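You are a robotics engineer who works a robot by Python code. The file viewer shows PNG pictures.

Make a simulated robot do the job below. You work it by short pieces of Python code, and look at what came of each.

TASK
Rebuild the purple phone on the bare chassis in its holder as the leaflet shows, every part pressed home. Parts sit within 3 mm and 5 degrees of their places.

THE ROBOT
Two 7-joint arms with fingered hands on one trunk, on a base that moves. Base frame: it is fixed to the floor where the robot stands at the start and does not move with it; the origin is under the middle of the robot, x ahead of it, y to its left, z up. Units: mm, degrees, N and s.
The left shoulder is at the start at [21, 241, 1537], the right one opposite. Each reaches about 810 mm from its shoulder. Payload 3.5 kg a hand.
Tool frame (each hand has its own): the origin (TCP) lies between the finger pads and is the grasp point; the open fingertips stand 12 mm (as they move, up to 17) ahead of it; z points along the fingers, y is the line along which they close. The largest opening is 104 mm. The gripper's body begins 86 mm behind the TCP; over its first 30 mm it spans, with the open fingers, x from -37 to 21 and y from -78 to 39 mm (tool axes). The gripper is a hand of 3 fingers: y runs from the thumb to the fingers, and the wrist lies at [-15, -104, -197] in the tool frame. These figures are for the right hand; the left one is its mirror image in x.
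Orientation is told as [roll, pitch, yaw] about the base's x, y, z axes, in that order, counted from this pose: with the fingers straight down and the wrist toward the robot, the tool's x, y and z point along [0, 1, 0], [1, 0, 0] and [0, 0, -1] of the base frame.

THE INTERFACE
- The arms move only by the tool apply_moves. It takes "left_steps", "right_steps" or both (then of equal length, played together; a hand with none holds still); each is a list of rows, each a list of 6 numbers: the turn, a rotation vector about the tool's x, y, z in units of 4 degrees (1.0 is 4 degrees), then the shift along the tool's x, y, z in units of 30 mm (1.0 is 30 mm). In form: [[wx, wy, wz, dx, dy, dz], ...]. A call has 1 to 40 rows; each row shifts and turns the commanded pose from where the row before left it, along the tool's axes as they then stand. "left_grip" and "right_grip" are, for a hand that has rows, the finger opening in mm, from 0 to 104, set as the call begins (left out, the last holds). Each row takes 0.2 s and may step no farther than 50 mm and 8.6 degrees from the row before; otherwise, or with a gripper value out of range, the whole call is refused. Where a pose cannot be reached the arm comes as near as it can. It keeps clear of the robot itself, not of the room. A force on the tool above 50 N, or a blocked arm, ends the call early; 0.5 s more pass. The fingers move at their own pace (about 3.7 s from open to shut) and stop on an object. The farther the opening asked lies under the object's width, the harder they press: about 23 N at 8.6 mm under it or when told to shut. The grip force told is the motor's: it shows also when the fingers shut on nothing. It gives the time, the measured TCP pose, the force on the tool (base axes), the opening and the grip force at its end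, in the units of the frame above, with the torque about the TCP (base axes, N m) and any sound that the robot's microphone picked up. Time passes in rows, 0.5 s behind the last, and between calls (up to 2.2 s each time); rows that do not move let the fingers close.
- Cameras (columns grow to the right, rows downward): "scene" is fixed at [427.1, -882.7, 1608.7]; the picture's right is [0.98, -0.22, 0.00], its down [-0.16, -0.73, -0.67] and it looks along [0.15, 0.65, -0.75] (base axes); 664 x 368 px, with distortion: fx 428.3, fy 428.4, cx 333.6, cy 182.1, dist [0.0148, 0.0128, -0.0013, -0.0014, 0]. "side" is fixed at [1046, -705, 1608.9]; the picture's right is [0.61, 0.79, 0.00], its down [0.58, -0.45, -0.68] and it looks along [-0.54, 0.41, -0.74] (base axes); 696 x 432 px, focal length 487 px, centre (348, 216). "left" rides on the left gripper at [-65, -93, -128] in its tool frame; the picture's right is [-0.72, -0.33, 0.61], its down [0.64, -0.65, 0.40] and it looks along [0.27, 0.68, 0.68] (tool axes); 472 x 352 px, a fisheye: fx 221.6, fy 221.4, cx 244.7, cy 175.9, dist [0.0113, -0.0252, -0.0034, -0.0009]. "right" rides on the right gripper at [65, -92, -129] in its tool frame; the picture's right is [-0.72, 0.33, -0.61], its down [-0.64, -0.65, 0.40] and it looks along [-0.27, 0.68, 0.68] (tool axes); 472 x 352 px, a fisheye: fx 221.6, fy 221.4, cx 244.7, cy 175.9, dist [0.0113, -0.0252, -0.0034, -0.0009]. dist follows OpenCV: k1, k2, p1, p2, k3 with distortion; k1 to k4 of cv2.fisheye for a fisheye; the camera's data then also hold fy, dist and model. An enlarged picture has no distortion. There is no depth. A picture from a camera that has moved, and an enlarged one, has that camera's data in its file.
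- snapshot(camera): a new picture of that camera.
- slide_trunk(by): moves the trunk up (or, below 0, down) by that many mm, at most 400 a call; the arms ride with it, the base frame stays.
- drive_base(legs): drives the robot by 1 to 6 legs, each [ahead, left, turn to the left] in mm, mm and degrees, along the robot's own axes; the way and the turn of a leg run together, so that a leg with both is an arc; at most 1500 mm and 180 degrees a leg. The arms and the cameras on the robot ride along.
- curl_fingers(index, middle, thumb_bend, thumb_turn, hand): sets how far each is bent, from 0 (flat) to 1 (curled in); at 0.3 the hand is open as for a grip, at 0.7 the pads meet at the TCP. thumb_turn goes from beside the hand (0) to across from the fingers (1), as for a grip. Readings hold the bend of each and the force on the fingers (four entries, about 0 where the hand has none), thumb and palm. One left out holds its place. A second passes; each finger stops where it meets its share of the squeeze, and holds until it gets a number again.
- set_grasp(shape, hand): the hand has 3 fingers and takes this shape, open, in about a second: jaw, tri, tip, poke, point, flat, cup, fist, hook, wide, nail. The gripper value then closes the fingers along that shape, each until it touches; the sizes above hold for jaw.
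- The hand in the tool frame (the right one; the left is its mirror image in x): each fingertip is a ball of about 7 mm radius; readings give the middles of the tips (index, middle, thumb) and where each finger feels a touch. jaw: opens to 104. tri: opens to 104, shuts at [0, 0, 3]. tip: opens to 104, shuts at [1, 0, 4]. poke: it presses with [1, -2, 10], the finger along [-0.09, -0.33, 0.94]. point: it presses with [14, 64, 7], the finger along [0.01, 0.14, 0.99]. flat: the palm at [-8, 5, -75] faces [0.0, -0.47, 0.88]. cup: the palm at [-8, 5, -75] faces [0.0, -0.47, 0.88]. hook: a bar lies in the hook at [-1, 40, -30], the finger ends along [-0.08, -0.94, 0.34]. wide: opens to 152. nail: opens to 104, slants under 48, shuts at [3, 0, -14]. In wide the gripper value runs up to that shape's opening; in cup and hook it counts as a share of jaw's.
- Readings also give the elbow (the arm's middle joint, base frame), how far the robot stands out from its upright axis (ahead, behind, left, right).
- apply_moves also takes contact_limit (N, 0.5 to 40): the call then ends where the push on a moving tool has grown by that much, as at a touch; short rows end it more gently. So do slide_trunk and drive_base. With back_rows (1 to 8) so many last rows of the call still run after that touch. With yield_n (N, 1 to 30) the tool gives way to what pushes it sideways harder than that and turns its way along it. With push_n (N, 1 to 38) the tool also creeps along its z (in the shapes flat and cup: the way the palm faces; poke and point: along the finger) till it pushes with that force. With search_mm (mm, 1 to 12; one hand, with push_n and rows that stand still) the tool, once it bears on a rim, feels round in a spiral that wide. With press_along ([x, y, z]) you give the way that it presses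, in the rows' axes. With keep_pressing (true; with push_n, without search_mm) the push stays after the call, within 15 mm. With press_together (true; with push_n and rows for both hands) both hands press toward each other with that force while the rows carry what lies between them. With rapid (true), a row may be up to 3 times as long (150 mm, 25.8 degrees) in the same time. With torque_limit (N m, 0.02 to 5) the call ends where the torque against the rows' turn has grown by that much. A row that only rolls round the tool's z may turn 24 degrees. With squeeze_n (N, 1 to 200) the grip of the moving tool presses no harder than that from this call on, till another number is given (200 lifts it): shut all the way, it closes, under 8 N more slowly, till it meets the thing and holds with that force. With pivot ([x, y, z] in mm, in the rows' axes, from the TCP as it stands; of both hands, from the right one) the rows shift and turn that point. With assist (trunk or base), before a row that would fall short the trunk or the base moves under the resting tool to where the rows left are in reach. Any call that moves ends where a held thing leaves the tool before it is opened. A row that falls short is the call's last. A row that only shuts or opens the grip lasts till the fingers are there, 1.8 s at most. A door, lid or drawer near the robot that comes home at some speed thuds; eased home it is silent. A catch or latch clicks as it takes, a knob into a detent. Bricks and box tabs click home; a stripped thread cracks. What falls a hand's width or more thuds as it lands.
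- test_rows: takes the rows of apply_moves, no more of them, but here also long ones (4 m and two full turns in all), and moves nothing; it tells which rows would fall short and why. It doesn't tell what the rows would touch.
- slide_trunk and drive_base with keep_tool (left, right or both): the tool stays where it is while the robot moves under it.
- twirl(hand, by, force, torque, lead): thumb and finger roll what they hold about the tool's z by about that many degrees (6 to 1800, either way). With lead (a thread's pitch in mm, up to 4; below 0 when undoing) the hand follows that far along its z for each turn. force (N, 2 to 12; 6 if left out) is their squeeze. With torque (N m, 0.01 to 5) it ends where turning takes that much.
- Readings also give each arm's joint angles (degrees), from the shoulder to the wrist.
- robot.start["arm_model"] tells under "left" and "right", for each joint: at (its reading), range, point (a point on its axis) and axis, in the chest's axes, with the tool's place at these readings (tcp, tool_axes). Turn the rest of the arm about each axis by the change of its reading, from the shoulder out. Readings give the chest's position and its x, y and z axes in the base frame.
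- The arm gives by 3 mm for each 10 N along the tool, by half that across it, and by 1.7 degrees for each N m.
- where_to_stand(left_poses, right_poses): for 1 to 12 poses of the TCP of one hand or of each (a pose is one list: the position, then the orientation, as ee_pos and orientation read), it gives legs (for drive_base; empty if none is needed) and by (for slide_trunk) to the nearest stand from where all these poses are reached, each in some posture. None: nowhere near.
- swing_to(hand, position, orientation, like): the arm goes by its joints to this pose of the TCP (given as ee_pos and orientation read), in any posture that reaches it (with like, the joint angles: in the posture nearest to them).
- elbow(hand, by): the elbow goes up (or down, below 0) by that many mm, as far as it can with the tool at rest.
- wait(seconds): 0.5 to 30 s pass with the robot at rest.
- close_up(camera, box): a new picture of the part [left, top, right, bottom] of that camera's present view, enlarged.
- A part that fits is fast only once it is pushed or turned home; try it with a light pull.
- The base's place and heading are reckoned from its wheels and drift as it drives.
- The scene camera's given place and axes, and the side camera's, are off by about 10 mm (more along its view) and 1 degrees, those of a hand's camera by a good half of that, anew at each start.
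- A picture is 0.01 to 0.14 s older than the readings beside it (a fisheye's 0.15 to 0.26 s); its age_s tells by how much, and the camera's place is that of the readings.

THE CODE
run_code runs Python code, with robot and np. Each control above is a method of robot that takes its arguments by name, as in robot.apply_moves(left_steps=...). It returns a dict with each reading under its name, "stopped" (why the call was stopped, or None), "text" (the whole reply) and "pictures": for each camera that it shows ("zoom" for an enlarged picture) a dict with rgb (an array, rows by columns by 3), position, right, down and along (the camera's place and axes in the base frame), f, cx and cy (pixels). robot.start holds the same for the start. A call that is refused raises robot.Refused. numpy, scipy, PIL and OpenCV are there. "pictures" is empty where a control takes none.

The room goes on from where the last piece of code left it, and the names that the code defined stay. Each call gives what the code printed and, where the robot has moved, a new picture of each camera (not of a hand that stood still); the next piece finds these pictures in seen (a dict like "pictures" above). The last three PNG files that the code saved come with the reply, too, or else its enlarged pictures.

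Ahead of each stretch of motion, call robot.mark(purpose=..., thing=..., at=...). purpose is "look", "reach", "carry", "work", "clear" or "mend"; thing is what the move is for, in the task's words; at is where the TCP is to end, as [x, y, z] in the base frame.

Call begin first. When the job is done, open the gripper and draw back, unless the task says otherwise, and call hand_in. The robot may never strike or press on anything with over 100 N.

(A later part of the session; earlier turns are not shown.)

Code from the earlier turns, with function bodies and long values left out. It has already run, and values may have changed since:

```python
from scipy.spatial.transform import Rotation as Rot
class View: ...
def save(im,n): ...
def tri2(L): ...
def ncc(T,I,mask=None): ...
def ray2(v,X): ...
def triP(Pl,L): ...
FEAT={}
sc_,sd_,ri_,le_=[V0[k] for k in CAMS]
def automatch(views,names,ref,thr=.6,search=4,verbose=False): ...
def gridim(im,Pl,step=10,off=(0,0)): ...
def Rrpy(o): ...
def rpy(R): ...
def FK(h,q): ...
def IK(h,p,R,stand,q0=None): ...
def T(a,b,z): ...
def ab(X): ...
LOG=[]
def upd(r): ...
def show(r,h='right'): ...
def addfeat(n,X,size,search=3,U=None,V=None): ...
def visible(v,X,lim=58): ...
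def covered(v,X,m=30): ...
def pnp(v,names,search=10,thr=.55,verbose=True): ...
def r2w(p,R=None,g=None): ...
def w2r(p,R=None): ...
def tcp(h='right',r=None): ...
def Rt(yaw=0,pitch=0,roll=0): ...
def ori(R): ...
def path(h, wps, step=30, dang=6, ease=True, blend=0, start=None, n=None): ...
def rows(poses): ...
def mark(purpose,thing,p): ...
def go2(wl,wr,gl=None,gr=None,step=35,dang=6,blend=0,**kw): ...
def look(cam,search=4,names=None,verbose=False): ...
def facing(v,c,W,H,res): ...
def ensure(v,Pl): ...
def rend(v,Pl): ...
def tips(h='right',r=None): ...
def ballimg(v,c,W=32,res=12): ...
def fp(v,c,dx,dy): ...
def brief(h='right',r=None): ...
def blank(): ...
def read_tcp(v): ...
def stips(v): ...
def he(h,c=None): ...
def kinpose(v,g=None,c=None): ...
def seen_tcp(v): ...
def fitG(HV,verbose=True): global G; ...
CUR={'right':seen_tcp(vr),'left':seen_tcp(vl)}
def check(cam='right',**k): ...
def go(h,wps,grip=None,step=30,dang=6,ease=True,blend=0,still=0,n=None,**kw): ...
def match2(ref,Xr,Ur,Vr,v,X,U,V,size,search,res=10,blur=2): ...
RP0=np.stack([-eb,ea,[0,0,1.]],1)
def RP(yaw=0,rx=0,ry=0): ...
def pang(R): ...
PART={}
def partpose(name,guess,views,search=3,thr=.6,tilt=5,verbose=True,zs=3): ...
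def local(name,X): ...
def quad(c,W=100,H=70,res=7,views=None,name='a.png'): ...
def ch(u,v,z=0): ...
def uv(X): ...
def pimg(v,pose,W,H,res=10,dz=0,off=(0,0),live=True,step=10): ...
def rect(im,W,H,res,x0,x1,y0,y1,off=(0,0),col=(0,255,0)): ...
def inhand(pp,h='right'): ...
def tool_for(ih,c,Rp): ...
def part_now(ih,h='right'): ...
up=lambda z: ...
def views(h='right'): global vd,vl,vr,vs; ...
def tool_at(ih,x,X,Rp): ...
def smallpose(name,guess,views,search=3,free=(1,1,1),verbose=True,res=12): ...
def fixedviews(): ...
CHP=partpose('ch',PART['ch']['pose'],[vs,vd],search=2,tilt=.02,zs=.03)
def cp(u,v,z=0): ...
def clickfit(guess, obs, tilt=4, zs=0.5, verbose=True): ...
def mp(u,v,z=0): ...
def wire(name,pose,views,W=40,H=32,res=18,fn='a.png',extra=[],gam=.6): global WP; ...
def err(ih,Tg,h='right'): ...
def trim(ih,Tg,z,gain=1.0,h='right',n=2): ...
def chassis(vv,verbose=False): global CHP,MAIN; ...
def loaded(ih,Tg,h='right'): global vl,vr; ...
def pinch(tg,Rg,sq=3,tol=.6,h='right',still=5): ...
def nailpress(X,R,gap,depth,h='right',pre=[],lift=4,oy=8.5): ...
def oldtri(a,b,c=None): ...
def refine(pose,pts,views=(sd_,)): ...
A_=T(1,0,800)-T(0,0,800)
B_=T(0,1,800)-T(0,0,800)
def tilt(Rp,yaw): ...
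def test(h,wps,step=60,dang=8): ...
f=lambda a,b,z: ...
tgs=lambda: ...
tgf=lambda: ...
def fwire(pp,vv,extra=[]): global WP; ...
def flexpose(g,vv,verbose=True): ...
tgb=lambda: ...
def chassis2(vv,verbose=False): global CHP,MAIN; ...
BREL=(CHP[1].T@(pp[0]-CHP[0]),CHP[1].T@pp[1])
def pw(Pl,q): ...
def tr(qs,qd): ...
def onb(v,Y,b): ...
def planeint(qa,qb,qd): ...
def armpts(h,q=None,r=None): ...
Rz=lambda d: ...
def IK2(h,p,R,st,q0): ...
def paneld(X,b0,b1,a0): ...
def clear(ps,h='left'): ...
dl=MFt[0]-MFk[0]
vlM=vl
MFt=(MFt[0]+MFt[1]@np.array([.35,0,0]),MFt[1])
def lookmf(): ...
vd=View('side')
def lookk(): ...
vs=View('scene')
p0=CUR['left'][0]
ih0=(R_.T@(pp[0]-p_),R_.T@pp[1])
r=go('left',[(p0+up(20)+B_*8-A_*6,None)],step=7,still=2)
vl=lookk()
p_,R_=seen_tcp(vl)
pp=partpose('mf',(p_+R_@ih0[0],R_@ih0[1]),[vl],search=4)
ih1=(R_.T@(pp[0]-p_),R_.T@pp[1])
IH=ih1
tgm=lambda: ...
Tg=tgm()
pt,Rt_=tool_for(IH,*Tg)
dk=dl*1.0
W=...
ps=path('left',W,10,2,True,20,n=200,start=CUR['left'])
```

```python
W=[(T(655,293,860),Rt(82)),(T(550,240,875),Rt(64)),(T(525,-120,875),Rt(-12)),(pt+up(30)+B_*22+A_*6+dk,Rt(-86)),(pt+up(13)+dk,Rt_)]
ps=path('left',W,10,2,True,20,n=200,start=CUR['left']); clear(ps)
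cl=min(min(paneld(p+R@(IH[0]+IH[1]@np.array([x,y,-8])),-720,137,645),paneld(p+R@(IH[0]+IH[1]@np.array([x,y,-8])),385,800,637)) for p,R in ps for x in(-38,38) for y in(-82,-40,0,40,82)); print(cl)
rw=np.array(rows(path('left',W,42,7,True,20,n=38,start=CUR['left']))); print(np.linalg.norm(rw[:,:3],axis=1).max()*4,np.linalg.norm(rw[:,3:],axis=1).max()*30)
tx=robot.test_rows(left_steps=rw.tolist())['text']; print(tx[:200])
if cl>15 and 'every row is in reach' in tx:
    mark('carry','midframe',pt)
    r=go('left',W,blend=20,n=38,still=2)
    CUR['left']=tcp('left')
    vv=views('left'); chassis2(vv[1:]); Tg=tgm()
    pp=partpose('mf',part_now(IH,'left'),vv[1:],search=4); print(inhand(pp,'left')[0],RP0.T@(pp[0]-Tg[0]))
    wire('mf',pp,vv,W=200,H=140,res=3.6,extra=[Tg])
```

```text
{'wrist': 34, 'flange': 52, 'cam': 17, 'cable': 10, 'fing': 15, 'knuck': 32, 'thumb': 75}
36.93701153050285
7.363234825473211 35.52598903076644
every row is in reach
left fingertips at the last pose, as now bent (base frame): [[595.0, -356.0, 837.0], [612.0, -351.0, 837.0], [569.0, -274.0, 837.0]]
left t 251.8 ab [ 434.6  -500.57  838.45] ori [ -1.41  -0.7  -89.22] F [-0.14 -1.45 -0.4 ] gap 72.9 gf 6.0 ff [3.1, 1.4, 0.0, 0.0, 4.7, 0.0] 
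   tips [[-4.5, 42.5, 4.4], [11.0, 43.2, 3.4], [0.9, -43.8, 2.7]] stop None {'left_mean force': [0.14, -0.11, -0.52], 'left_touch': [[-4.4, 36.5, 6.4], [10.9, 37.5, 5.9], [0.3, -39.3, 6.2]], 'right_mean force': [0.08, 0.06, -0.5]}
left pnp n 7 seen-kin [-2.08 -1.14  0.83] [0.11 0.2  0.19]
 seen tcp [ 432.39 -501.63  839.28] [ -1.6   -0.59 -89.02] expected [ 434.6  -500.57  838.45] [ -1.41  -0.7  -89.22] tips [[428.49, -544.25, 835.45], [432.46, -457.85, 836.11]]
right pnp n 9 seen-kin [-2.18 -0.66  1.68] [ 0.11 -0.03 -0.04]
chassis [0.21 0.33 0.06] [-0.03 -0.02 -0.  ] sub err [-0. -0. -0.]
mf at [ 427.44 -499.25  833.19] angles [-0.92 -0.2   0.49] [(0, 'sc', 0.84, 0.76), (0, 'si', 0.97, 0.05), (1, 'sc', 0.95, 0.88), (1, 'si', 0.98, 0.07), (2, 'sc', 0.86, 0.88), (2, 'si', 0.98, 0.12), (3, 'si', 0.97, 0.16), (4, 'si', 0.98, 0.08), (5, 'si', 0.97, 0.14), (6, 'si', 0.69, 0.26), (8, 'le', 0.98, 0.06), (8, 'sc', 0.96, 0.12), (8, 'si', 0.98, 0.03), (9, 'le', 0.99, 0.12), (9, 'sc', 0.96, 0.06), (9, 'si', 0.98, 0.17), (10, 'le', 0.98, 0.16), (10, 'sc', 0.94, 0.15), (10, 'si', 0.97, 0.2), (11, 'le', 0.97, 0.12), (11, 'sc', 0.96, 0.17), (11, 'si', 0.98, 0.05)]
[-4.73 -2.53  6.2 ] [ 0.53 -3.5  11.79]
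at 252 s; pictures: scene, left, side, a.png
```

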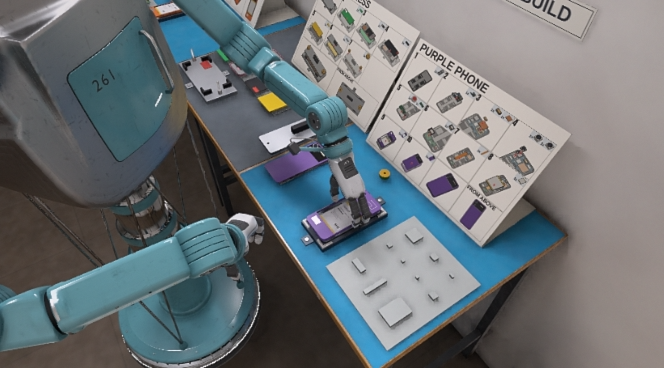

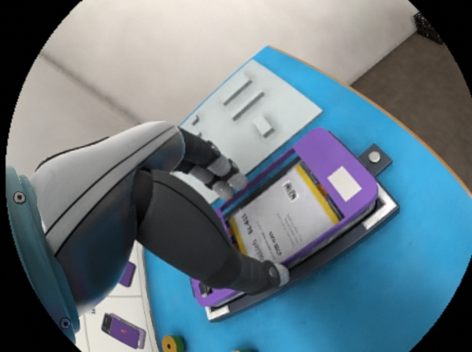

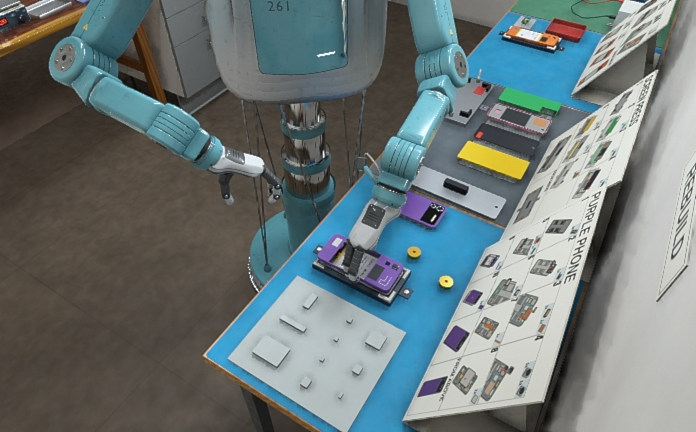

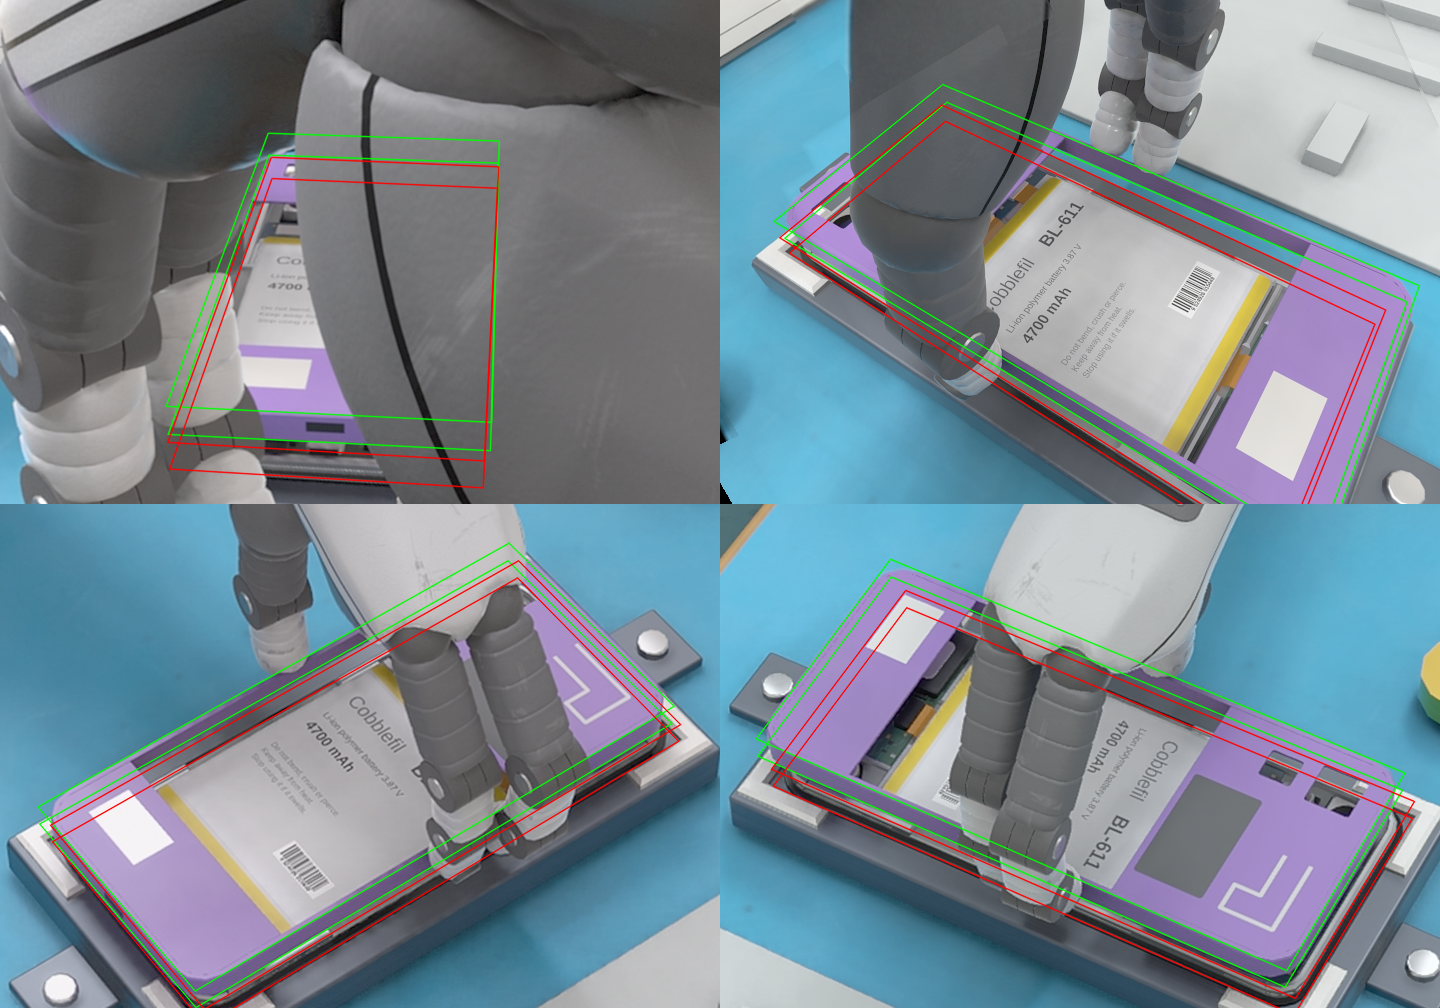

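```python
fix0=vlM.fix
for s in (1.003,1.006,1.009):
    vlM.fix=(fix0[0],MFt[0]+s*(fix0[1]-MFt[0])); print(s); q=partpose('mf',pp,[vs,vd],search=2)
def chassis3(vv,verbose=False):
    global CHP
    b=partpose('bat',(CHP[0]+CHP[1]@BREL[0],CHP[1]@BREL[1]),vv,search=2,tilt=.02,zs=.03,verbose=verbose,thr=.8)
    R=b[1]@BREL[1].T; CHP=(b[0]-R@BREL[0],R); print('chassis',uv(CHP[0]),pang(CHP[1]))
chassis3([vs,vd],True)
```

```text
1.003
mf at [ 427.61 -499.62  833.72] angles [-0.55 -0.31  0.28] [(0, 'sc', 0.84, 0.1), (0, 'si', 0.97, 0.04), (1, 'sc', 0.96, 0.1), (1, 'si', 0.98, 0.04), (2, 'sc', 0.86, 0.09), (2, 'si', 0.98, 0.04), (3, 'si', 0.97, 0.07), (4, 'si', 0.98, 0.03), (5, 'si', 0.97, 0.08), (6, 'si', 0.7, 0.07), (8, 'sc', 0.97, 0.14), (8, 'si', 0.98, 0.03), (9, 'sc', 0.96, 0.05), (9, 'si', 0.98, 0.12), (10, 'sc', 0.95, 0.16), (10, 'si', 0.97, 0.13), (11, 'sc', 0.98, 0.17), (11, 'si', 0.98, 0.06)]
1.006
mf at [ 427.61 -499.69  833.8 ] angles [-0.42 -0.48  0.18] [(0, 'sc', 0.82, 0.23), (0, 'si', 0.97, 0.03), (1, 'sc', 0.96, 0.3), (1, 'si', 0.98, 0.08), (2, 'sc', 0.85, 0.22), (2, 'si', 0.98, 0.08), (3, 'si', 0.97, 0.07), (4, 'si', 0.98, 0.02), (5, 'si', 0.97, 0.06), (6, 'si', 0.7, 0.07), (8, 'sc', 0.97, 0.14), (8, 'si', 0.98, 0.07), (9, 'sc', 0.96, 0.18), (9, 'si', 0.98, 0.15), (10, 'sc', 0.96, 0.1), (10, 'si', 0.97, 0.11), (11, 'sc', 0.98, 0.13), (11, 'si', 0.98, 0.04)]
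1.009
mf at [ 427.73 -500.02  834.24] angles [-0.07 -0.52 -0.05] [(0, 'sc', 0.81, 0.85), (0, 'si', 0.97, 0.09), (1, 'sc', 0.96, 1.02), (1, 'si', 0.98, 0.13), (2, 'sc', 0.84, 0.93), (2, 'si', 0.97, 0.14), (3, 'si', 0.97, 0.15), (4, 'si', 0.98, 0.12), (5, 'si', 0.96, 0.05), (6, 'si', 0.69, 0.23), (8, 'sc', 0.97, 0.07), (8, 'si', 0.98, 0.07), (9, 'sc', 0.96, 0.17), (9, 'si', 0.98, 0.17), (10, 'sc', 0.95, 0.15), (10, 'si', 0.97, 0.13), (11, 'sc', 0.98, 0.12), (11, 'si', 0.98, 0.05)]
bat at [ 418.87 -498.43  820.32] angles [-0.15  0.13  0.01] [(0, 'sc', 0.96, 0.02), (0, 'si', 0.97, 0.02), (1, 'sc', 0.96, 0.04), (1, 'si', 0.96, 0.04), (2, 'si', 0.97, 0.06), (3, 'si', 0.96, 0.06), (4, 'sc', 0.97, 0.03), (4, 'si', 0.94, 0.01), (5, 'sc', 0.97, 0.03), (5, 'si', 0.82, 0.02), (6, 'sc', 0.88, 0.02), (7, 'sc', 0.91, 0.02), (8, 'sc', 0.91, 0.04)]
chassis [0.07 0.37 0.07] [-0.03 -0.02 -0.03]
at 252 s; pictures: none, as the robot has not moved
```

```python
vlM.fix=(fix0[0],MFt[0]+1.004*(fix0[1]-MFt[0])); pp=partpose('mf',pp,[vs,vd],search=2,verbose=False); Tg=tgm(); print(RP0.T@(pp[0]-Tg[0]),pang(pp[1]))
def corners(pose,vv,hw,hl,dz=0,off=(32,76),W=22):
    rowsI=[]
    for v in vv:
        rowsI.append(np.hstack([rect(np.ascontiguousarray(pimg(v,pose,W,W,res=16,dz=dz,off=(sx*off[0],sy*off[1]),step=2)),W,W,16,-hw,hw,-hl,hl,off=(sx*off[0],sy*off[1])) for sx,sy in((-1,1),(1,1),(-1,-1),(1,-1))]))
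    return np.vstack(rowsI)
save(corners(pp,[vs,vd],37.7,82.2),'a.png')
```

```text
[ 1.03 -3.38 12.3 ] [-0.52 -0.37  0.26]
at 252 s; pictures: a.png
```

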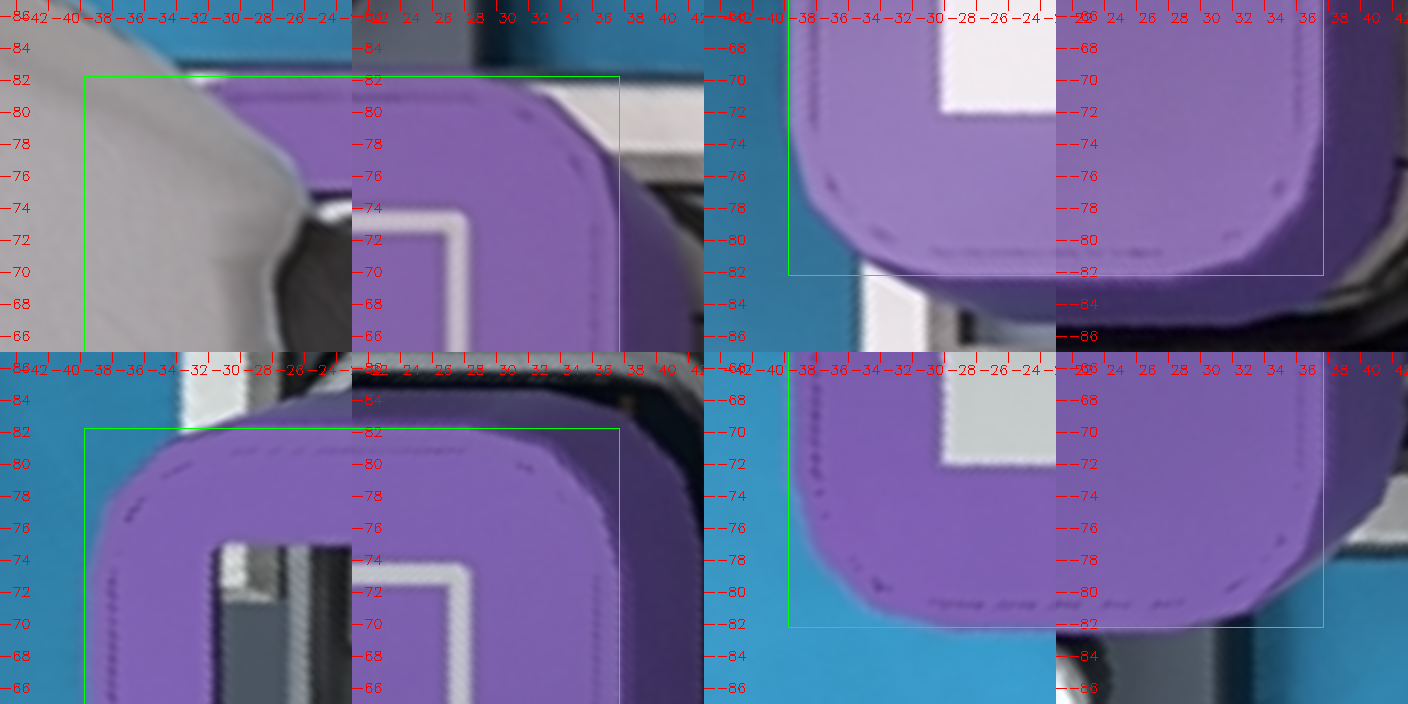

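```python
IH=inhand(pp,'left'); pt,Rt_=tool_for(IH,Tg[0]+up(5.8),Tg[1])
r=go('left',[(pt+up(3),Rt_),(pt,Rt_)],n=3,still=1)
vs=View('scene'); vd=View('side'); pp=partpose('mf',part_now(IH,'left'),[vs,vd],search=2.5,verbose=False); print(RP0.T@(pp[0]-Tg[0]),pang(pp[1])); blank()
```

```text
left t 252.9 ab [ 438.68 -501.37  833.05] ori [ -1.01  -0.2  -89.62] F [ 0.19 -0.07  0.  ] gap 72.9 gf 5.9 ff [3.1, 1.5, 0.0, 0.0, 4.7, 0.1] 
   tips [[-4.5, 42.5, 4.4], [11.0, 43.2, 3.4], [0.9, -43.8, 2.7]] stop None {'left_touch': [[-4.9, 37.8, 6.0], [10.8, 37.3, 6.1], [-0.4, -38.4, 6.0]]}
[0.12 0.06 6.09] [-0.28 -0.06 -0.26]
at 253 s; pictures: scene, left, side, a.png
```

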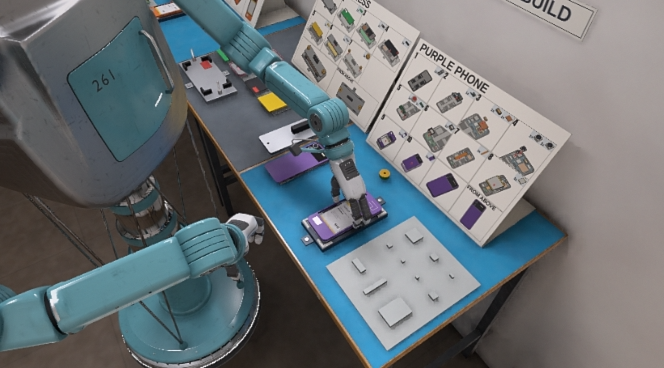

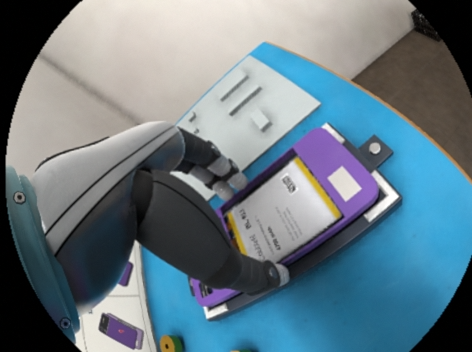

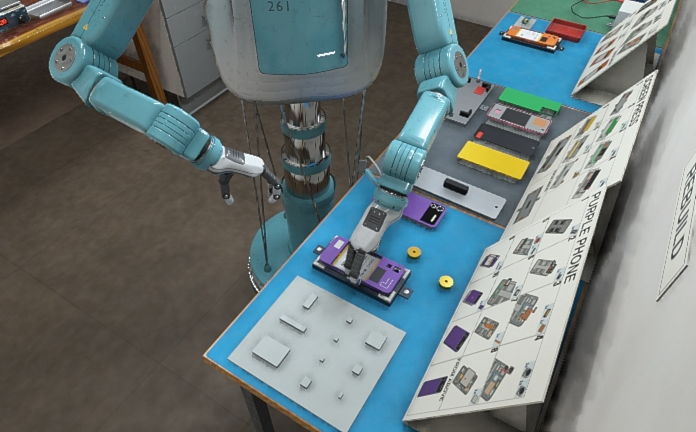

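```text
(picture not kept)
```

```python
IH=inhand(pp,'left'); pt,Rt_=tool_for(IH,Tg[0]+up(1.2),Tg[1])
r=go('left',[(pt,Rt_)],n=4,still=1)
vs=View('scene'); vd=View('side'); chassis3([vs,vd]); Tg=tgm(); pp=partpose('mf',part_now(IH,'left'),[vs,vd],search=3,verbose=False); print(RP0.T@(pp[0]-Tg[0]),pang(pp[1])); quad(Tg[0],190,130,4,views=[vs,vd])
```

```text
left t 254.0 ab [ 437.15 -499.19  828.05] ori [ -0.91   0.1  -89.02] F [-0.39  0.37  0.3 ] gap 73.0 gf 5.8 ff [3.1, 1.7, 0.0, 0.0, 4.7, 0.1] 
   tips [[-4.5, 42.5, 4.4], [11.0, 43.2, 3.4], [0.9, -43.8, 2.7]] stop None {'left_touch': [[-5.3, 36.4, 5.5], [11.1, 36.4, 5.3], [-0.4, -39.2, 5.2]]}
chassis [-0.07  0.34  0.08] [-0.03 -0.02  0.17]
[-0.11 -0.15  1.42] [0.26 0.4  0.21]
at 254 s; pictures: scene, left, side, a.png
```

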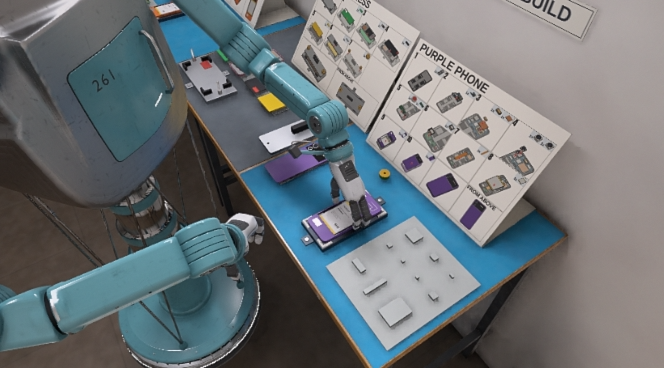

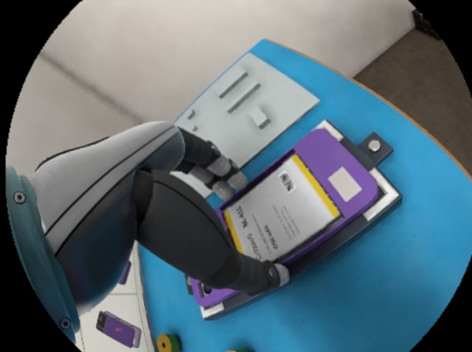

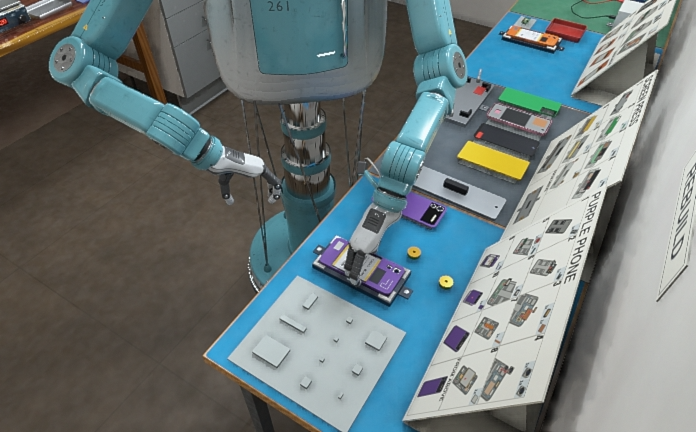

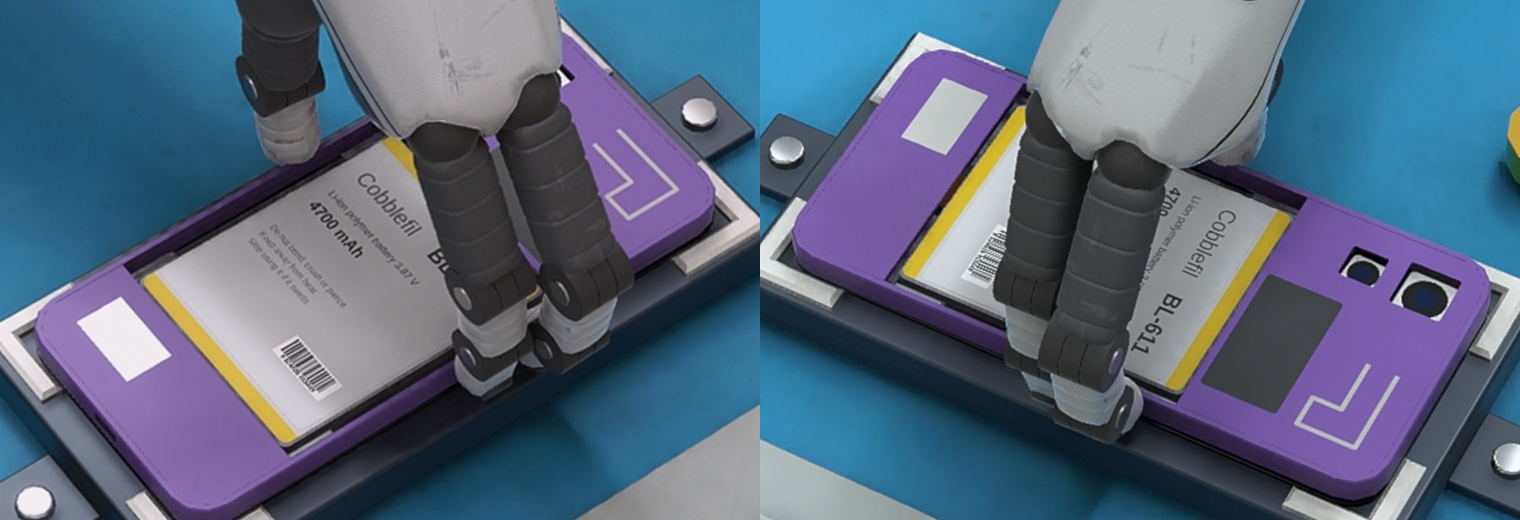

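```python
r=go('left',[],grip=80,still=1)
vs=View('scene'); vd=View('side'); pp=partpose('mf',pp,[vs,vd],search=3,verbose=False); print(RP0.T@(pp[0]-Tg[0]),pang(pp[1]))
p0=CUR['left'][0]; Rg=Rt(-90,0,0); pt=pp[0]+pp[1]@np.array([0,38,0])-Rg@np.array([0,-1,12.8])
mark('work','midframe',pt)
r=go('left',[(np.r_[p0[:2],pt[2]+4.5]+A_*4,Rg)],n=2)
r=go('left',[(pt+up(3.5),Rg),(pt+up(1.5),Rg)],n=5,grip=46,blend=1.5)
r=go('left',[(pt-up(5.5),Rg)],n=4,still=1)
for q in LOG[-4:]: print(q.get('heard'))
vs=View('scene'); vd=View('side'); chassis3([vs,vd]); Tg=tgm(); pp=partpose('mf',pp,[vs,vd],search=3,verbose=True); print(RP0.T@(pp[0]-Tg[0]),pang(pp[1])); quad(Tg[0],190,130,4,views=[vs,vd])
```

```text
left t 255.0 ab [ 437.48 -498.89  827.95] ori [ -0.91   0.1  -89.02] F [-0.52  0.31  0.2 ] gap 79.6 gf 0.1 ff [0.0, 0.0, 0.0, 0.1, 0.0, 0.0] 
   tips [[-5.5, 46.6, 3.7], [11.9, 46.3, 4.6], [0.5, -47.9, 3.5]] stop None {'left_mean force': [0.04, -0.11, 0.21], 'right_mean force': [-0.06, 0.15, 0.15]}
[-0.51  0.05  1.33] [-0.04  0.03  0.02]
left t 256.1 ab [ 440.61 -498.26  839.95] ori [  0.09  -0.1  -90.12] F [-0.69  0.7  -0.4 ] gap 80.0 gf 0.0 ff [0.0, 0.0, 0.0, 0.0, 0.0, 0.0] 
   tips [[-5.5, 46.6, 3.7], [11.2, 46.8, 4.6], [0.5, -47.9, 3.5]] stop None {}
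left t 257.5 ab [ 470.97 -498.03  836.65] ori [  0.09  -0.1  -90.12] F [ 0.62 -0.35  0.5 ] gap 46.6 gf 0.1 ff [0.0, 0.1, 0.1, 0.1, 0.0, 0.0] 
   tips [[-6.2, 30.8, 3.4], [10.5, 30.0, 3.5], [0.1, -31.9, 4.2]] stop None {}
left t 258.8 ab [ 469.14 -499.47  834.25] ori [  0.09  -0.4  -90.12] F [0.5  0.45 5.7 ] gap 45.9 gf 0.0 ff [2.4, 0.9, 0.0, 0.1, 1.7, 0.1] 
   tips [[-6.2, 30.8, 3.4], [10.5, 30.0, 3.5], [0.6, -30.8, 3.9]] stop None {'left_touch': [[-9.5, 31.1, 12.1], [7.4, 28.9, 11.1], [2.1, -33.4, 10.5]]}
None
None
None
None
chassis [0.26 0.13 0.07] [-0.03 -0.02  0.08]
mf at [ 430.78 -498.49  822.35] angles [-0.66  0.31 -0.05] [(0, 'si', 0.94, 0.04), (1, 'si', 0.98, 0.05), (2, 'si', 0.98, 0.01), (3, 'sc', 0.78, 0.01), (3, 'si', 0.97, 0.03), (5, 'sc', 0.96, 0.02), (8, 'sc', 0.97, 0.05), (8, 'si', 0.98, 0.04), (9, 'sc', 0.95, 0.08), (9, 'si', 0.98, 0.02), (10, 'sc', 0.94, 0.07), (10, 'si', 0.97, 0.05), (11, 'sc', 0.97, 0.08), (11, 'si', 0.98, 0.05)]
[-0.27  0.04  0.93] [-0.66  0.31 -0.05]
at 259 s; pictures: scene, left, side, a.png
```

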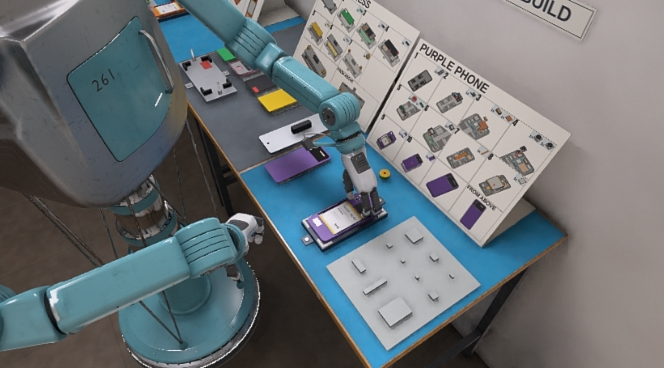

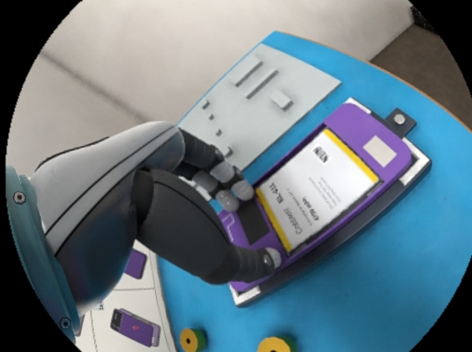

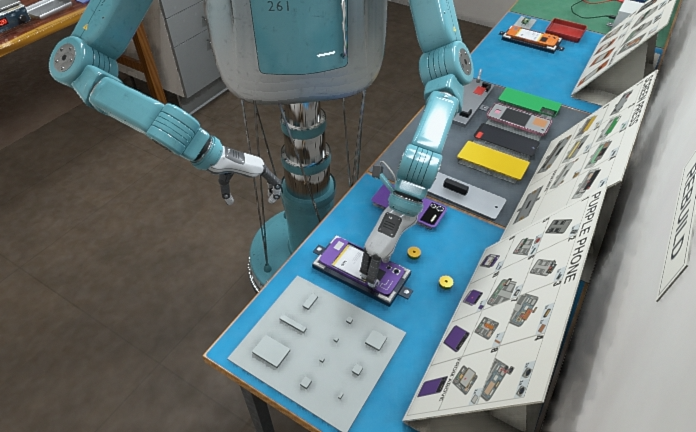

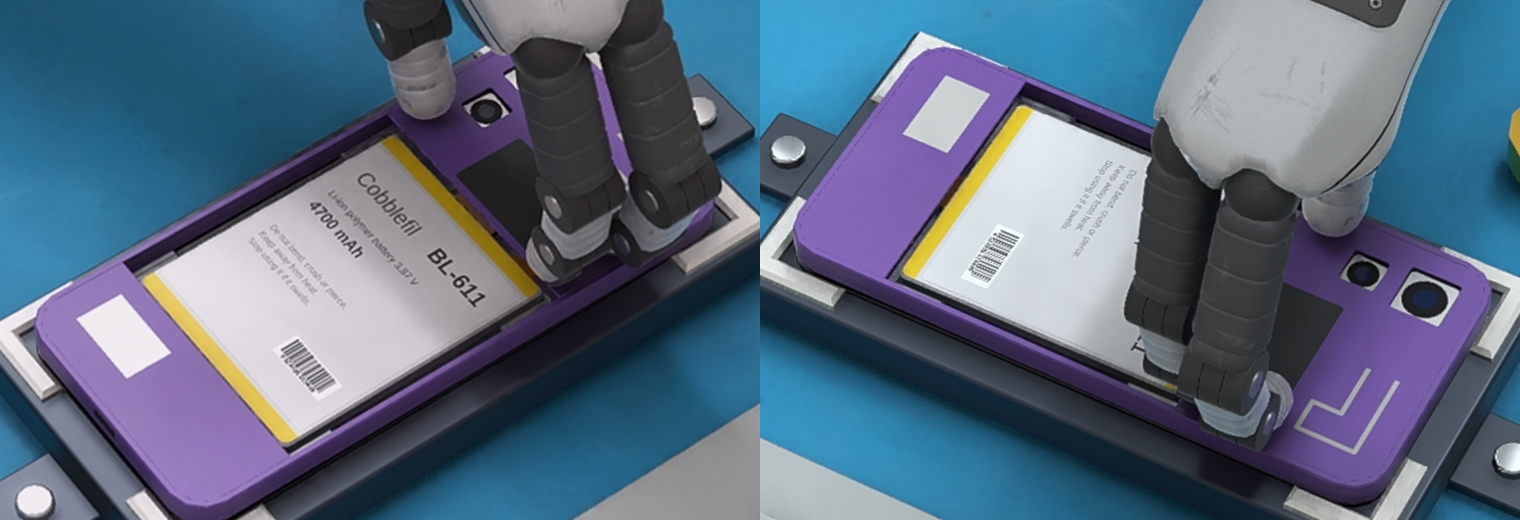

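```python
r=go('left',[(CUR['left'][0]-up(5.5),None)],n=4,still=1)
vs=View('scene'); vd=View('side'); chassis3([vs,vd]); Tg=tgm(); pp=partpose('mf',pp,[vs,vd],search=3,verbose=False); print(RP0.T@(pp[0]-Tg[0]),pang(pp[1])); quad(Tg[0],190,130,4,views=[vs,vd])
```

```text
left t 260.2 ab [ 470.14 -500.5   831.85] ori [  0.09  -0.3  -90.22] F [-1.76  2.08 15.3 ] gap 45.5 gf 0.0 ff [6.4, 1.5, 0.1, 0.0, 7.4, 0.1] 
   tips [[-5.3, 30.2, 4.6], [10.5, 30.0, 3.5], [0.6, -30.8, 3.9]] stop None {'left_touch': [[-8.9, 30.4, 12.7], [8.3, 29.4, 12.2], [0.8, -33.6, 11.6]], 'heard': 'snap'}
chassis [0.63 0.36 0.07] [-0.03 -0.02  0.03]
[-0.14 -0.11  0.05] [-0.07  0.2  -0.14]
at 260 s; pictures: scene, side, a.png
```

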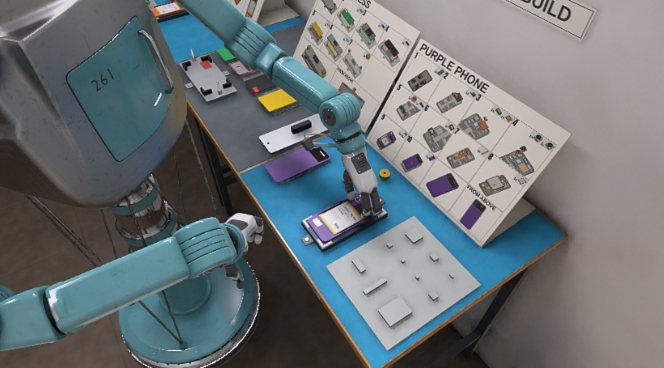

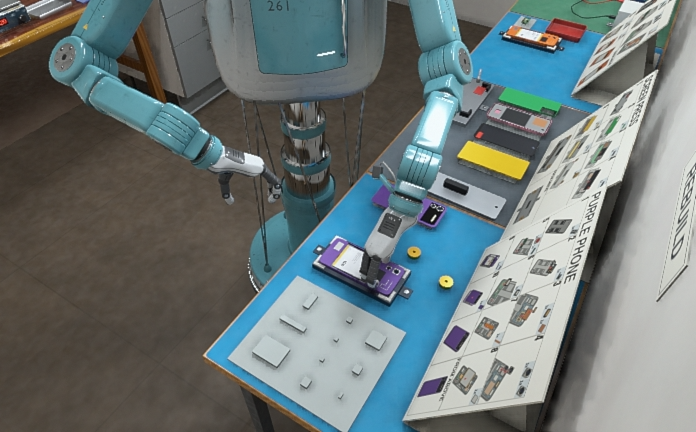

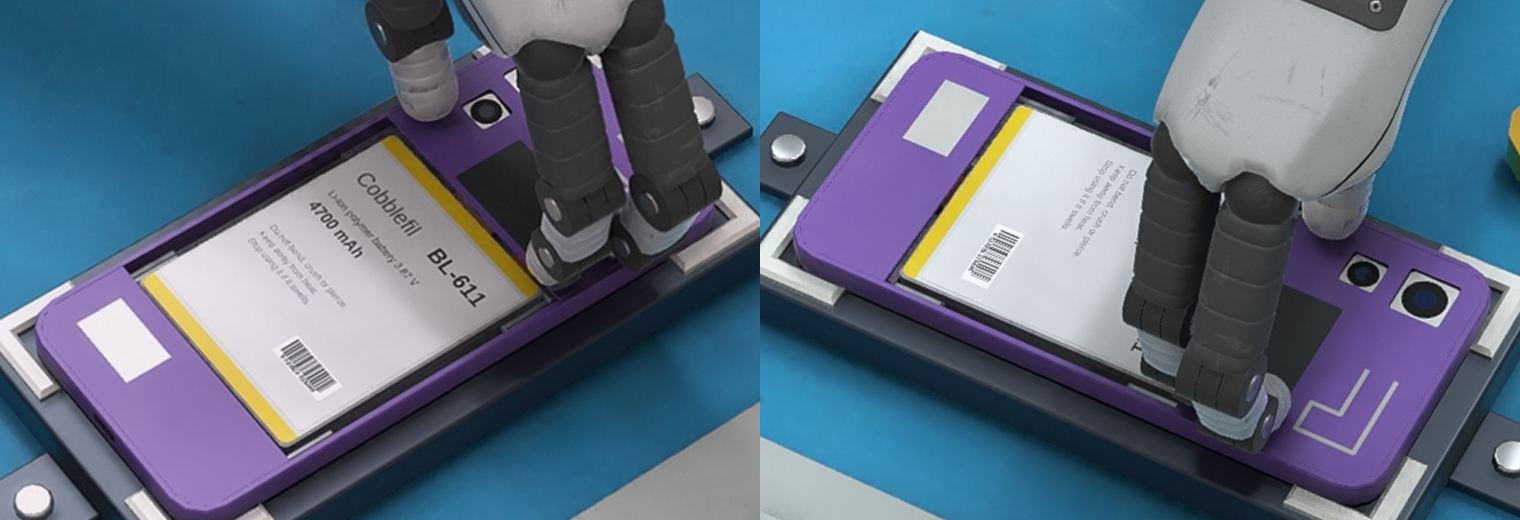

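```python
FREL=(CHP[1].T@(pp[0]-CHP[0]),CHP[1].T@pp[1]); print(FREL[0])
CV=(T(431,-281,811.2),RP(0))
ims=[pimg(v,CV,110,200,res=5.5,step=10,live=False) for v in (sc_,sd_)]
save(np.hstack(ims),'a.png')
vr=look('right')
ims=[rend(v,facing(v,T(365,-300,809),70,45,10)) for v in (vs,vr)]+[facing(v,T(500,-300,809),70,45,10).img(v) for v in (sc_,sd_)]
save(np.vstack([np.hstack(ims[:2]),np.hstack(ims[2:])]),'b.png')
```

```text
[-0.14 -0.1   5.85]
right pnp n 8 seen-kin [-1.87  0.32  2.27] [ 0.15  0.01 -0.05]
at 260 s; pictures: a.png, b.png
```

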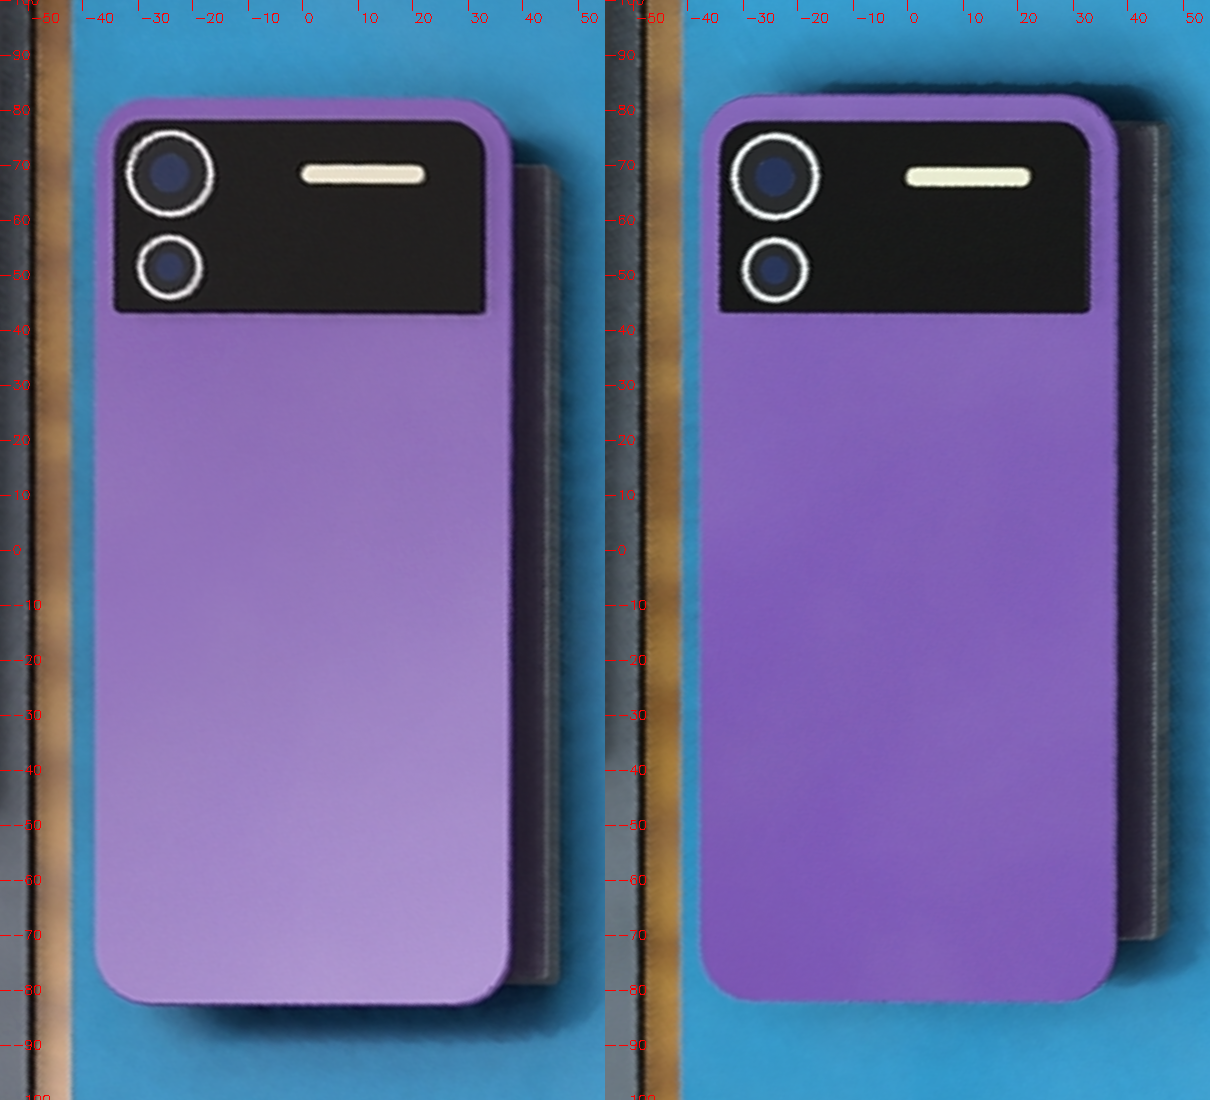

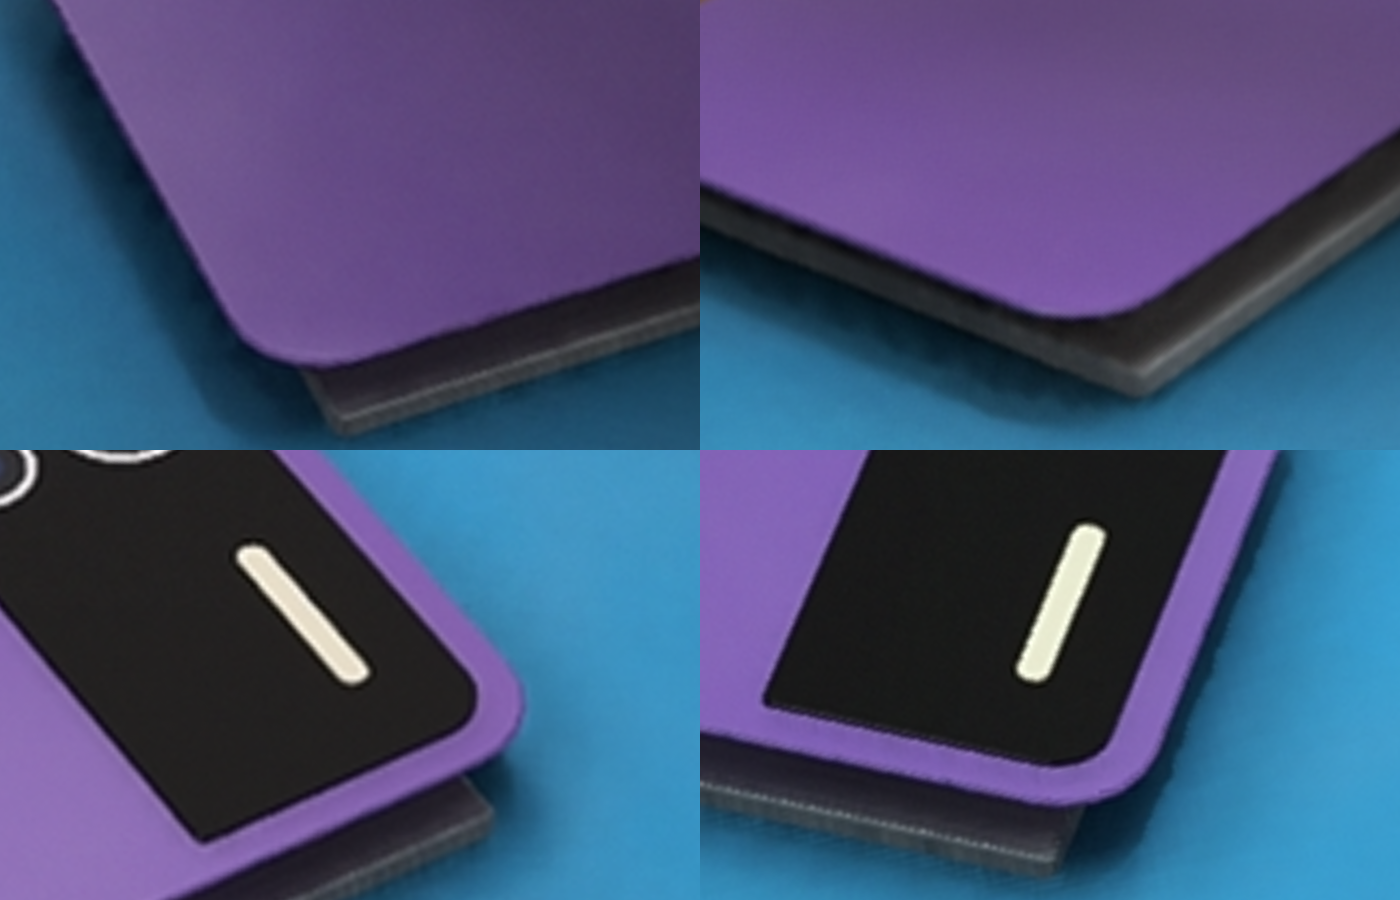

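```python
CV=(T(431,-281,811.0),RP(0)); THING='back cover'
def corners(pose,vv,hw,hl,dz=0,off=(32,76),W=22,live=True):
    return np.vstack([np.hstack([rect(np.ascontiguousarray(pimg(v,pose,W,W,res=16,dz=dz,off=(sx*off[0],sy*off[1]),step=2,live=live)),W,W,16,-hw,hw,-hl,hl,off=(sx*off[0],sy*off[1])) for sx,sy in((-1,1),(1,1),(-1,-1),(1,-1))]) for v in vv])
save(corners(CV,[sc_,sd_],37.7,82.2,live=False),'b.png')
PART['cv']=dict(pose=CV,dim=(75.4,164.4,1.1),pts=[(CV[1].T@(FEAT[k][0]-CV[0]),s) for k,s in(('lens1',18),('lens2',14),('flash',9))]+[((1.5,68.3,.75),8),((-33.3,43.3,.3),6),((33.3,43.3,.3),6)])
Rg=Rt(-90,-.5,0); tg=CV[0]+CV[1]@np.array([0,1,0])-Rg@np.array([1.3,-1,1.6]); print(ab(tg))
p0=CUR['left'][0]
mark('reach','back cover',tg)
r=go('left',[(p0+up(26),None),(tg+up(42)-B_*14,Rg),(tg+up(15),Rg)],grip=85,step=35,dang=3,blend=10,still=2)
vv=views('left'); print(ab(stips(vl)),ab(tg-CUR['left'][0]))
pp=partpose('cv',CV,vv[1:],search=2)
tp=stips(vl); save(np.hstack([ballimg(v,tp[i],W=24) for v in (vs,vd) for i in (0,1,2)]),'c.png')
wire('cv',pp,vv,W=200,H=140,res=3.6)
```

```text
[ 430.7  -281.99  812.61]
left t 263.0 ab [ 433.21 -281.38  826.94] ori [ -0.01  -0.6  -90.12] F [-0.15  0.17 -0.2 ] gap 83.5 gf 0.1 ff [0.0, 0.0, 0.0, 0.0, 0.0, 0.0] 
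   tips [[-6.3, 49.4, 3.7], [10.8, 50.0, 3.3], [-0.2, -49.8, 2.8]] stop None {'left_mean force': [0.07, 0.21, -0.3], 'right_mean force': [-0.4, 0.31, -0.11]}
left pnp n 4 seen-kin [-2.83 -0.07  1.74] [0.1  0.27 0.1 ]
 seen tcp [ 430.29 -281.4   828.66] [ -0.28  -0.5  -90.02] expected [ 430.7  -281.99  827.61] [  0.   -0.5 -90. ] tips [[423.95, -330.83, 825.42], [430.09, -231.63, 825.42]]
right pnp n 9 seen-kin [-0.6  -0.91  1.85] [ 0.11 -0.03 -0.04]
[[ 423.95 -330.83  825.42]
 [ 441.05 -331.43  825.74]
 [ 430.09 -231.63  825.42]] [  0.41  -0.59 -16.05]
cv at [ 431.   -281.18  811.2 ] angles [-0.11 -0.1   0.03] [(0, 'le', 0.68, 0.06), (0, 'sc', 0.97, 0.02), (0, 'si', 0.99, 0.03), (1, 'si', 0.99, 0.02), (2, 'sc', 0.99, 0.03), (2, 'si', 0.99, 0.04), (3, 'sc', 0.98, 0.02), (3, 'si', 1.0, 0.02), (4, 'si', 1.0, 0.01), (5, 'sc', 0.98, 0.06), (5, 'si', 0.99, 0.06)]
at 263 s; pictures: scene, left, side, b.png, c.png, a.png
```

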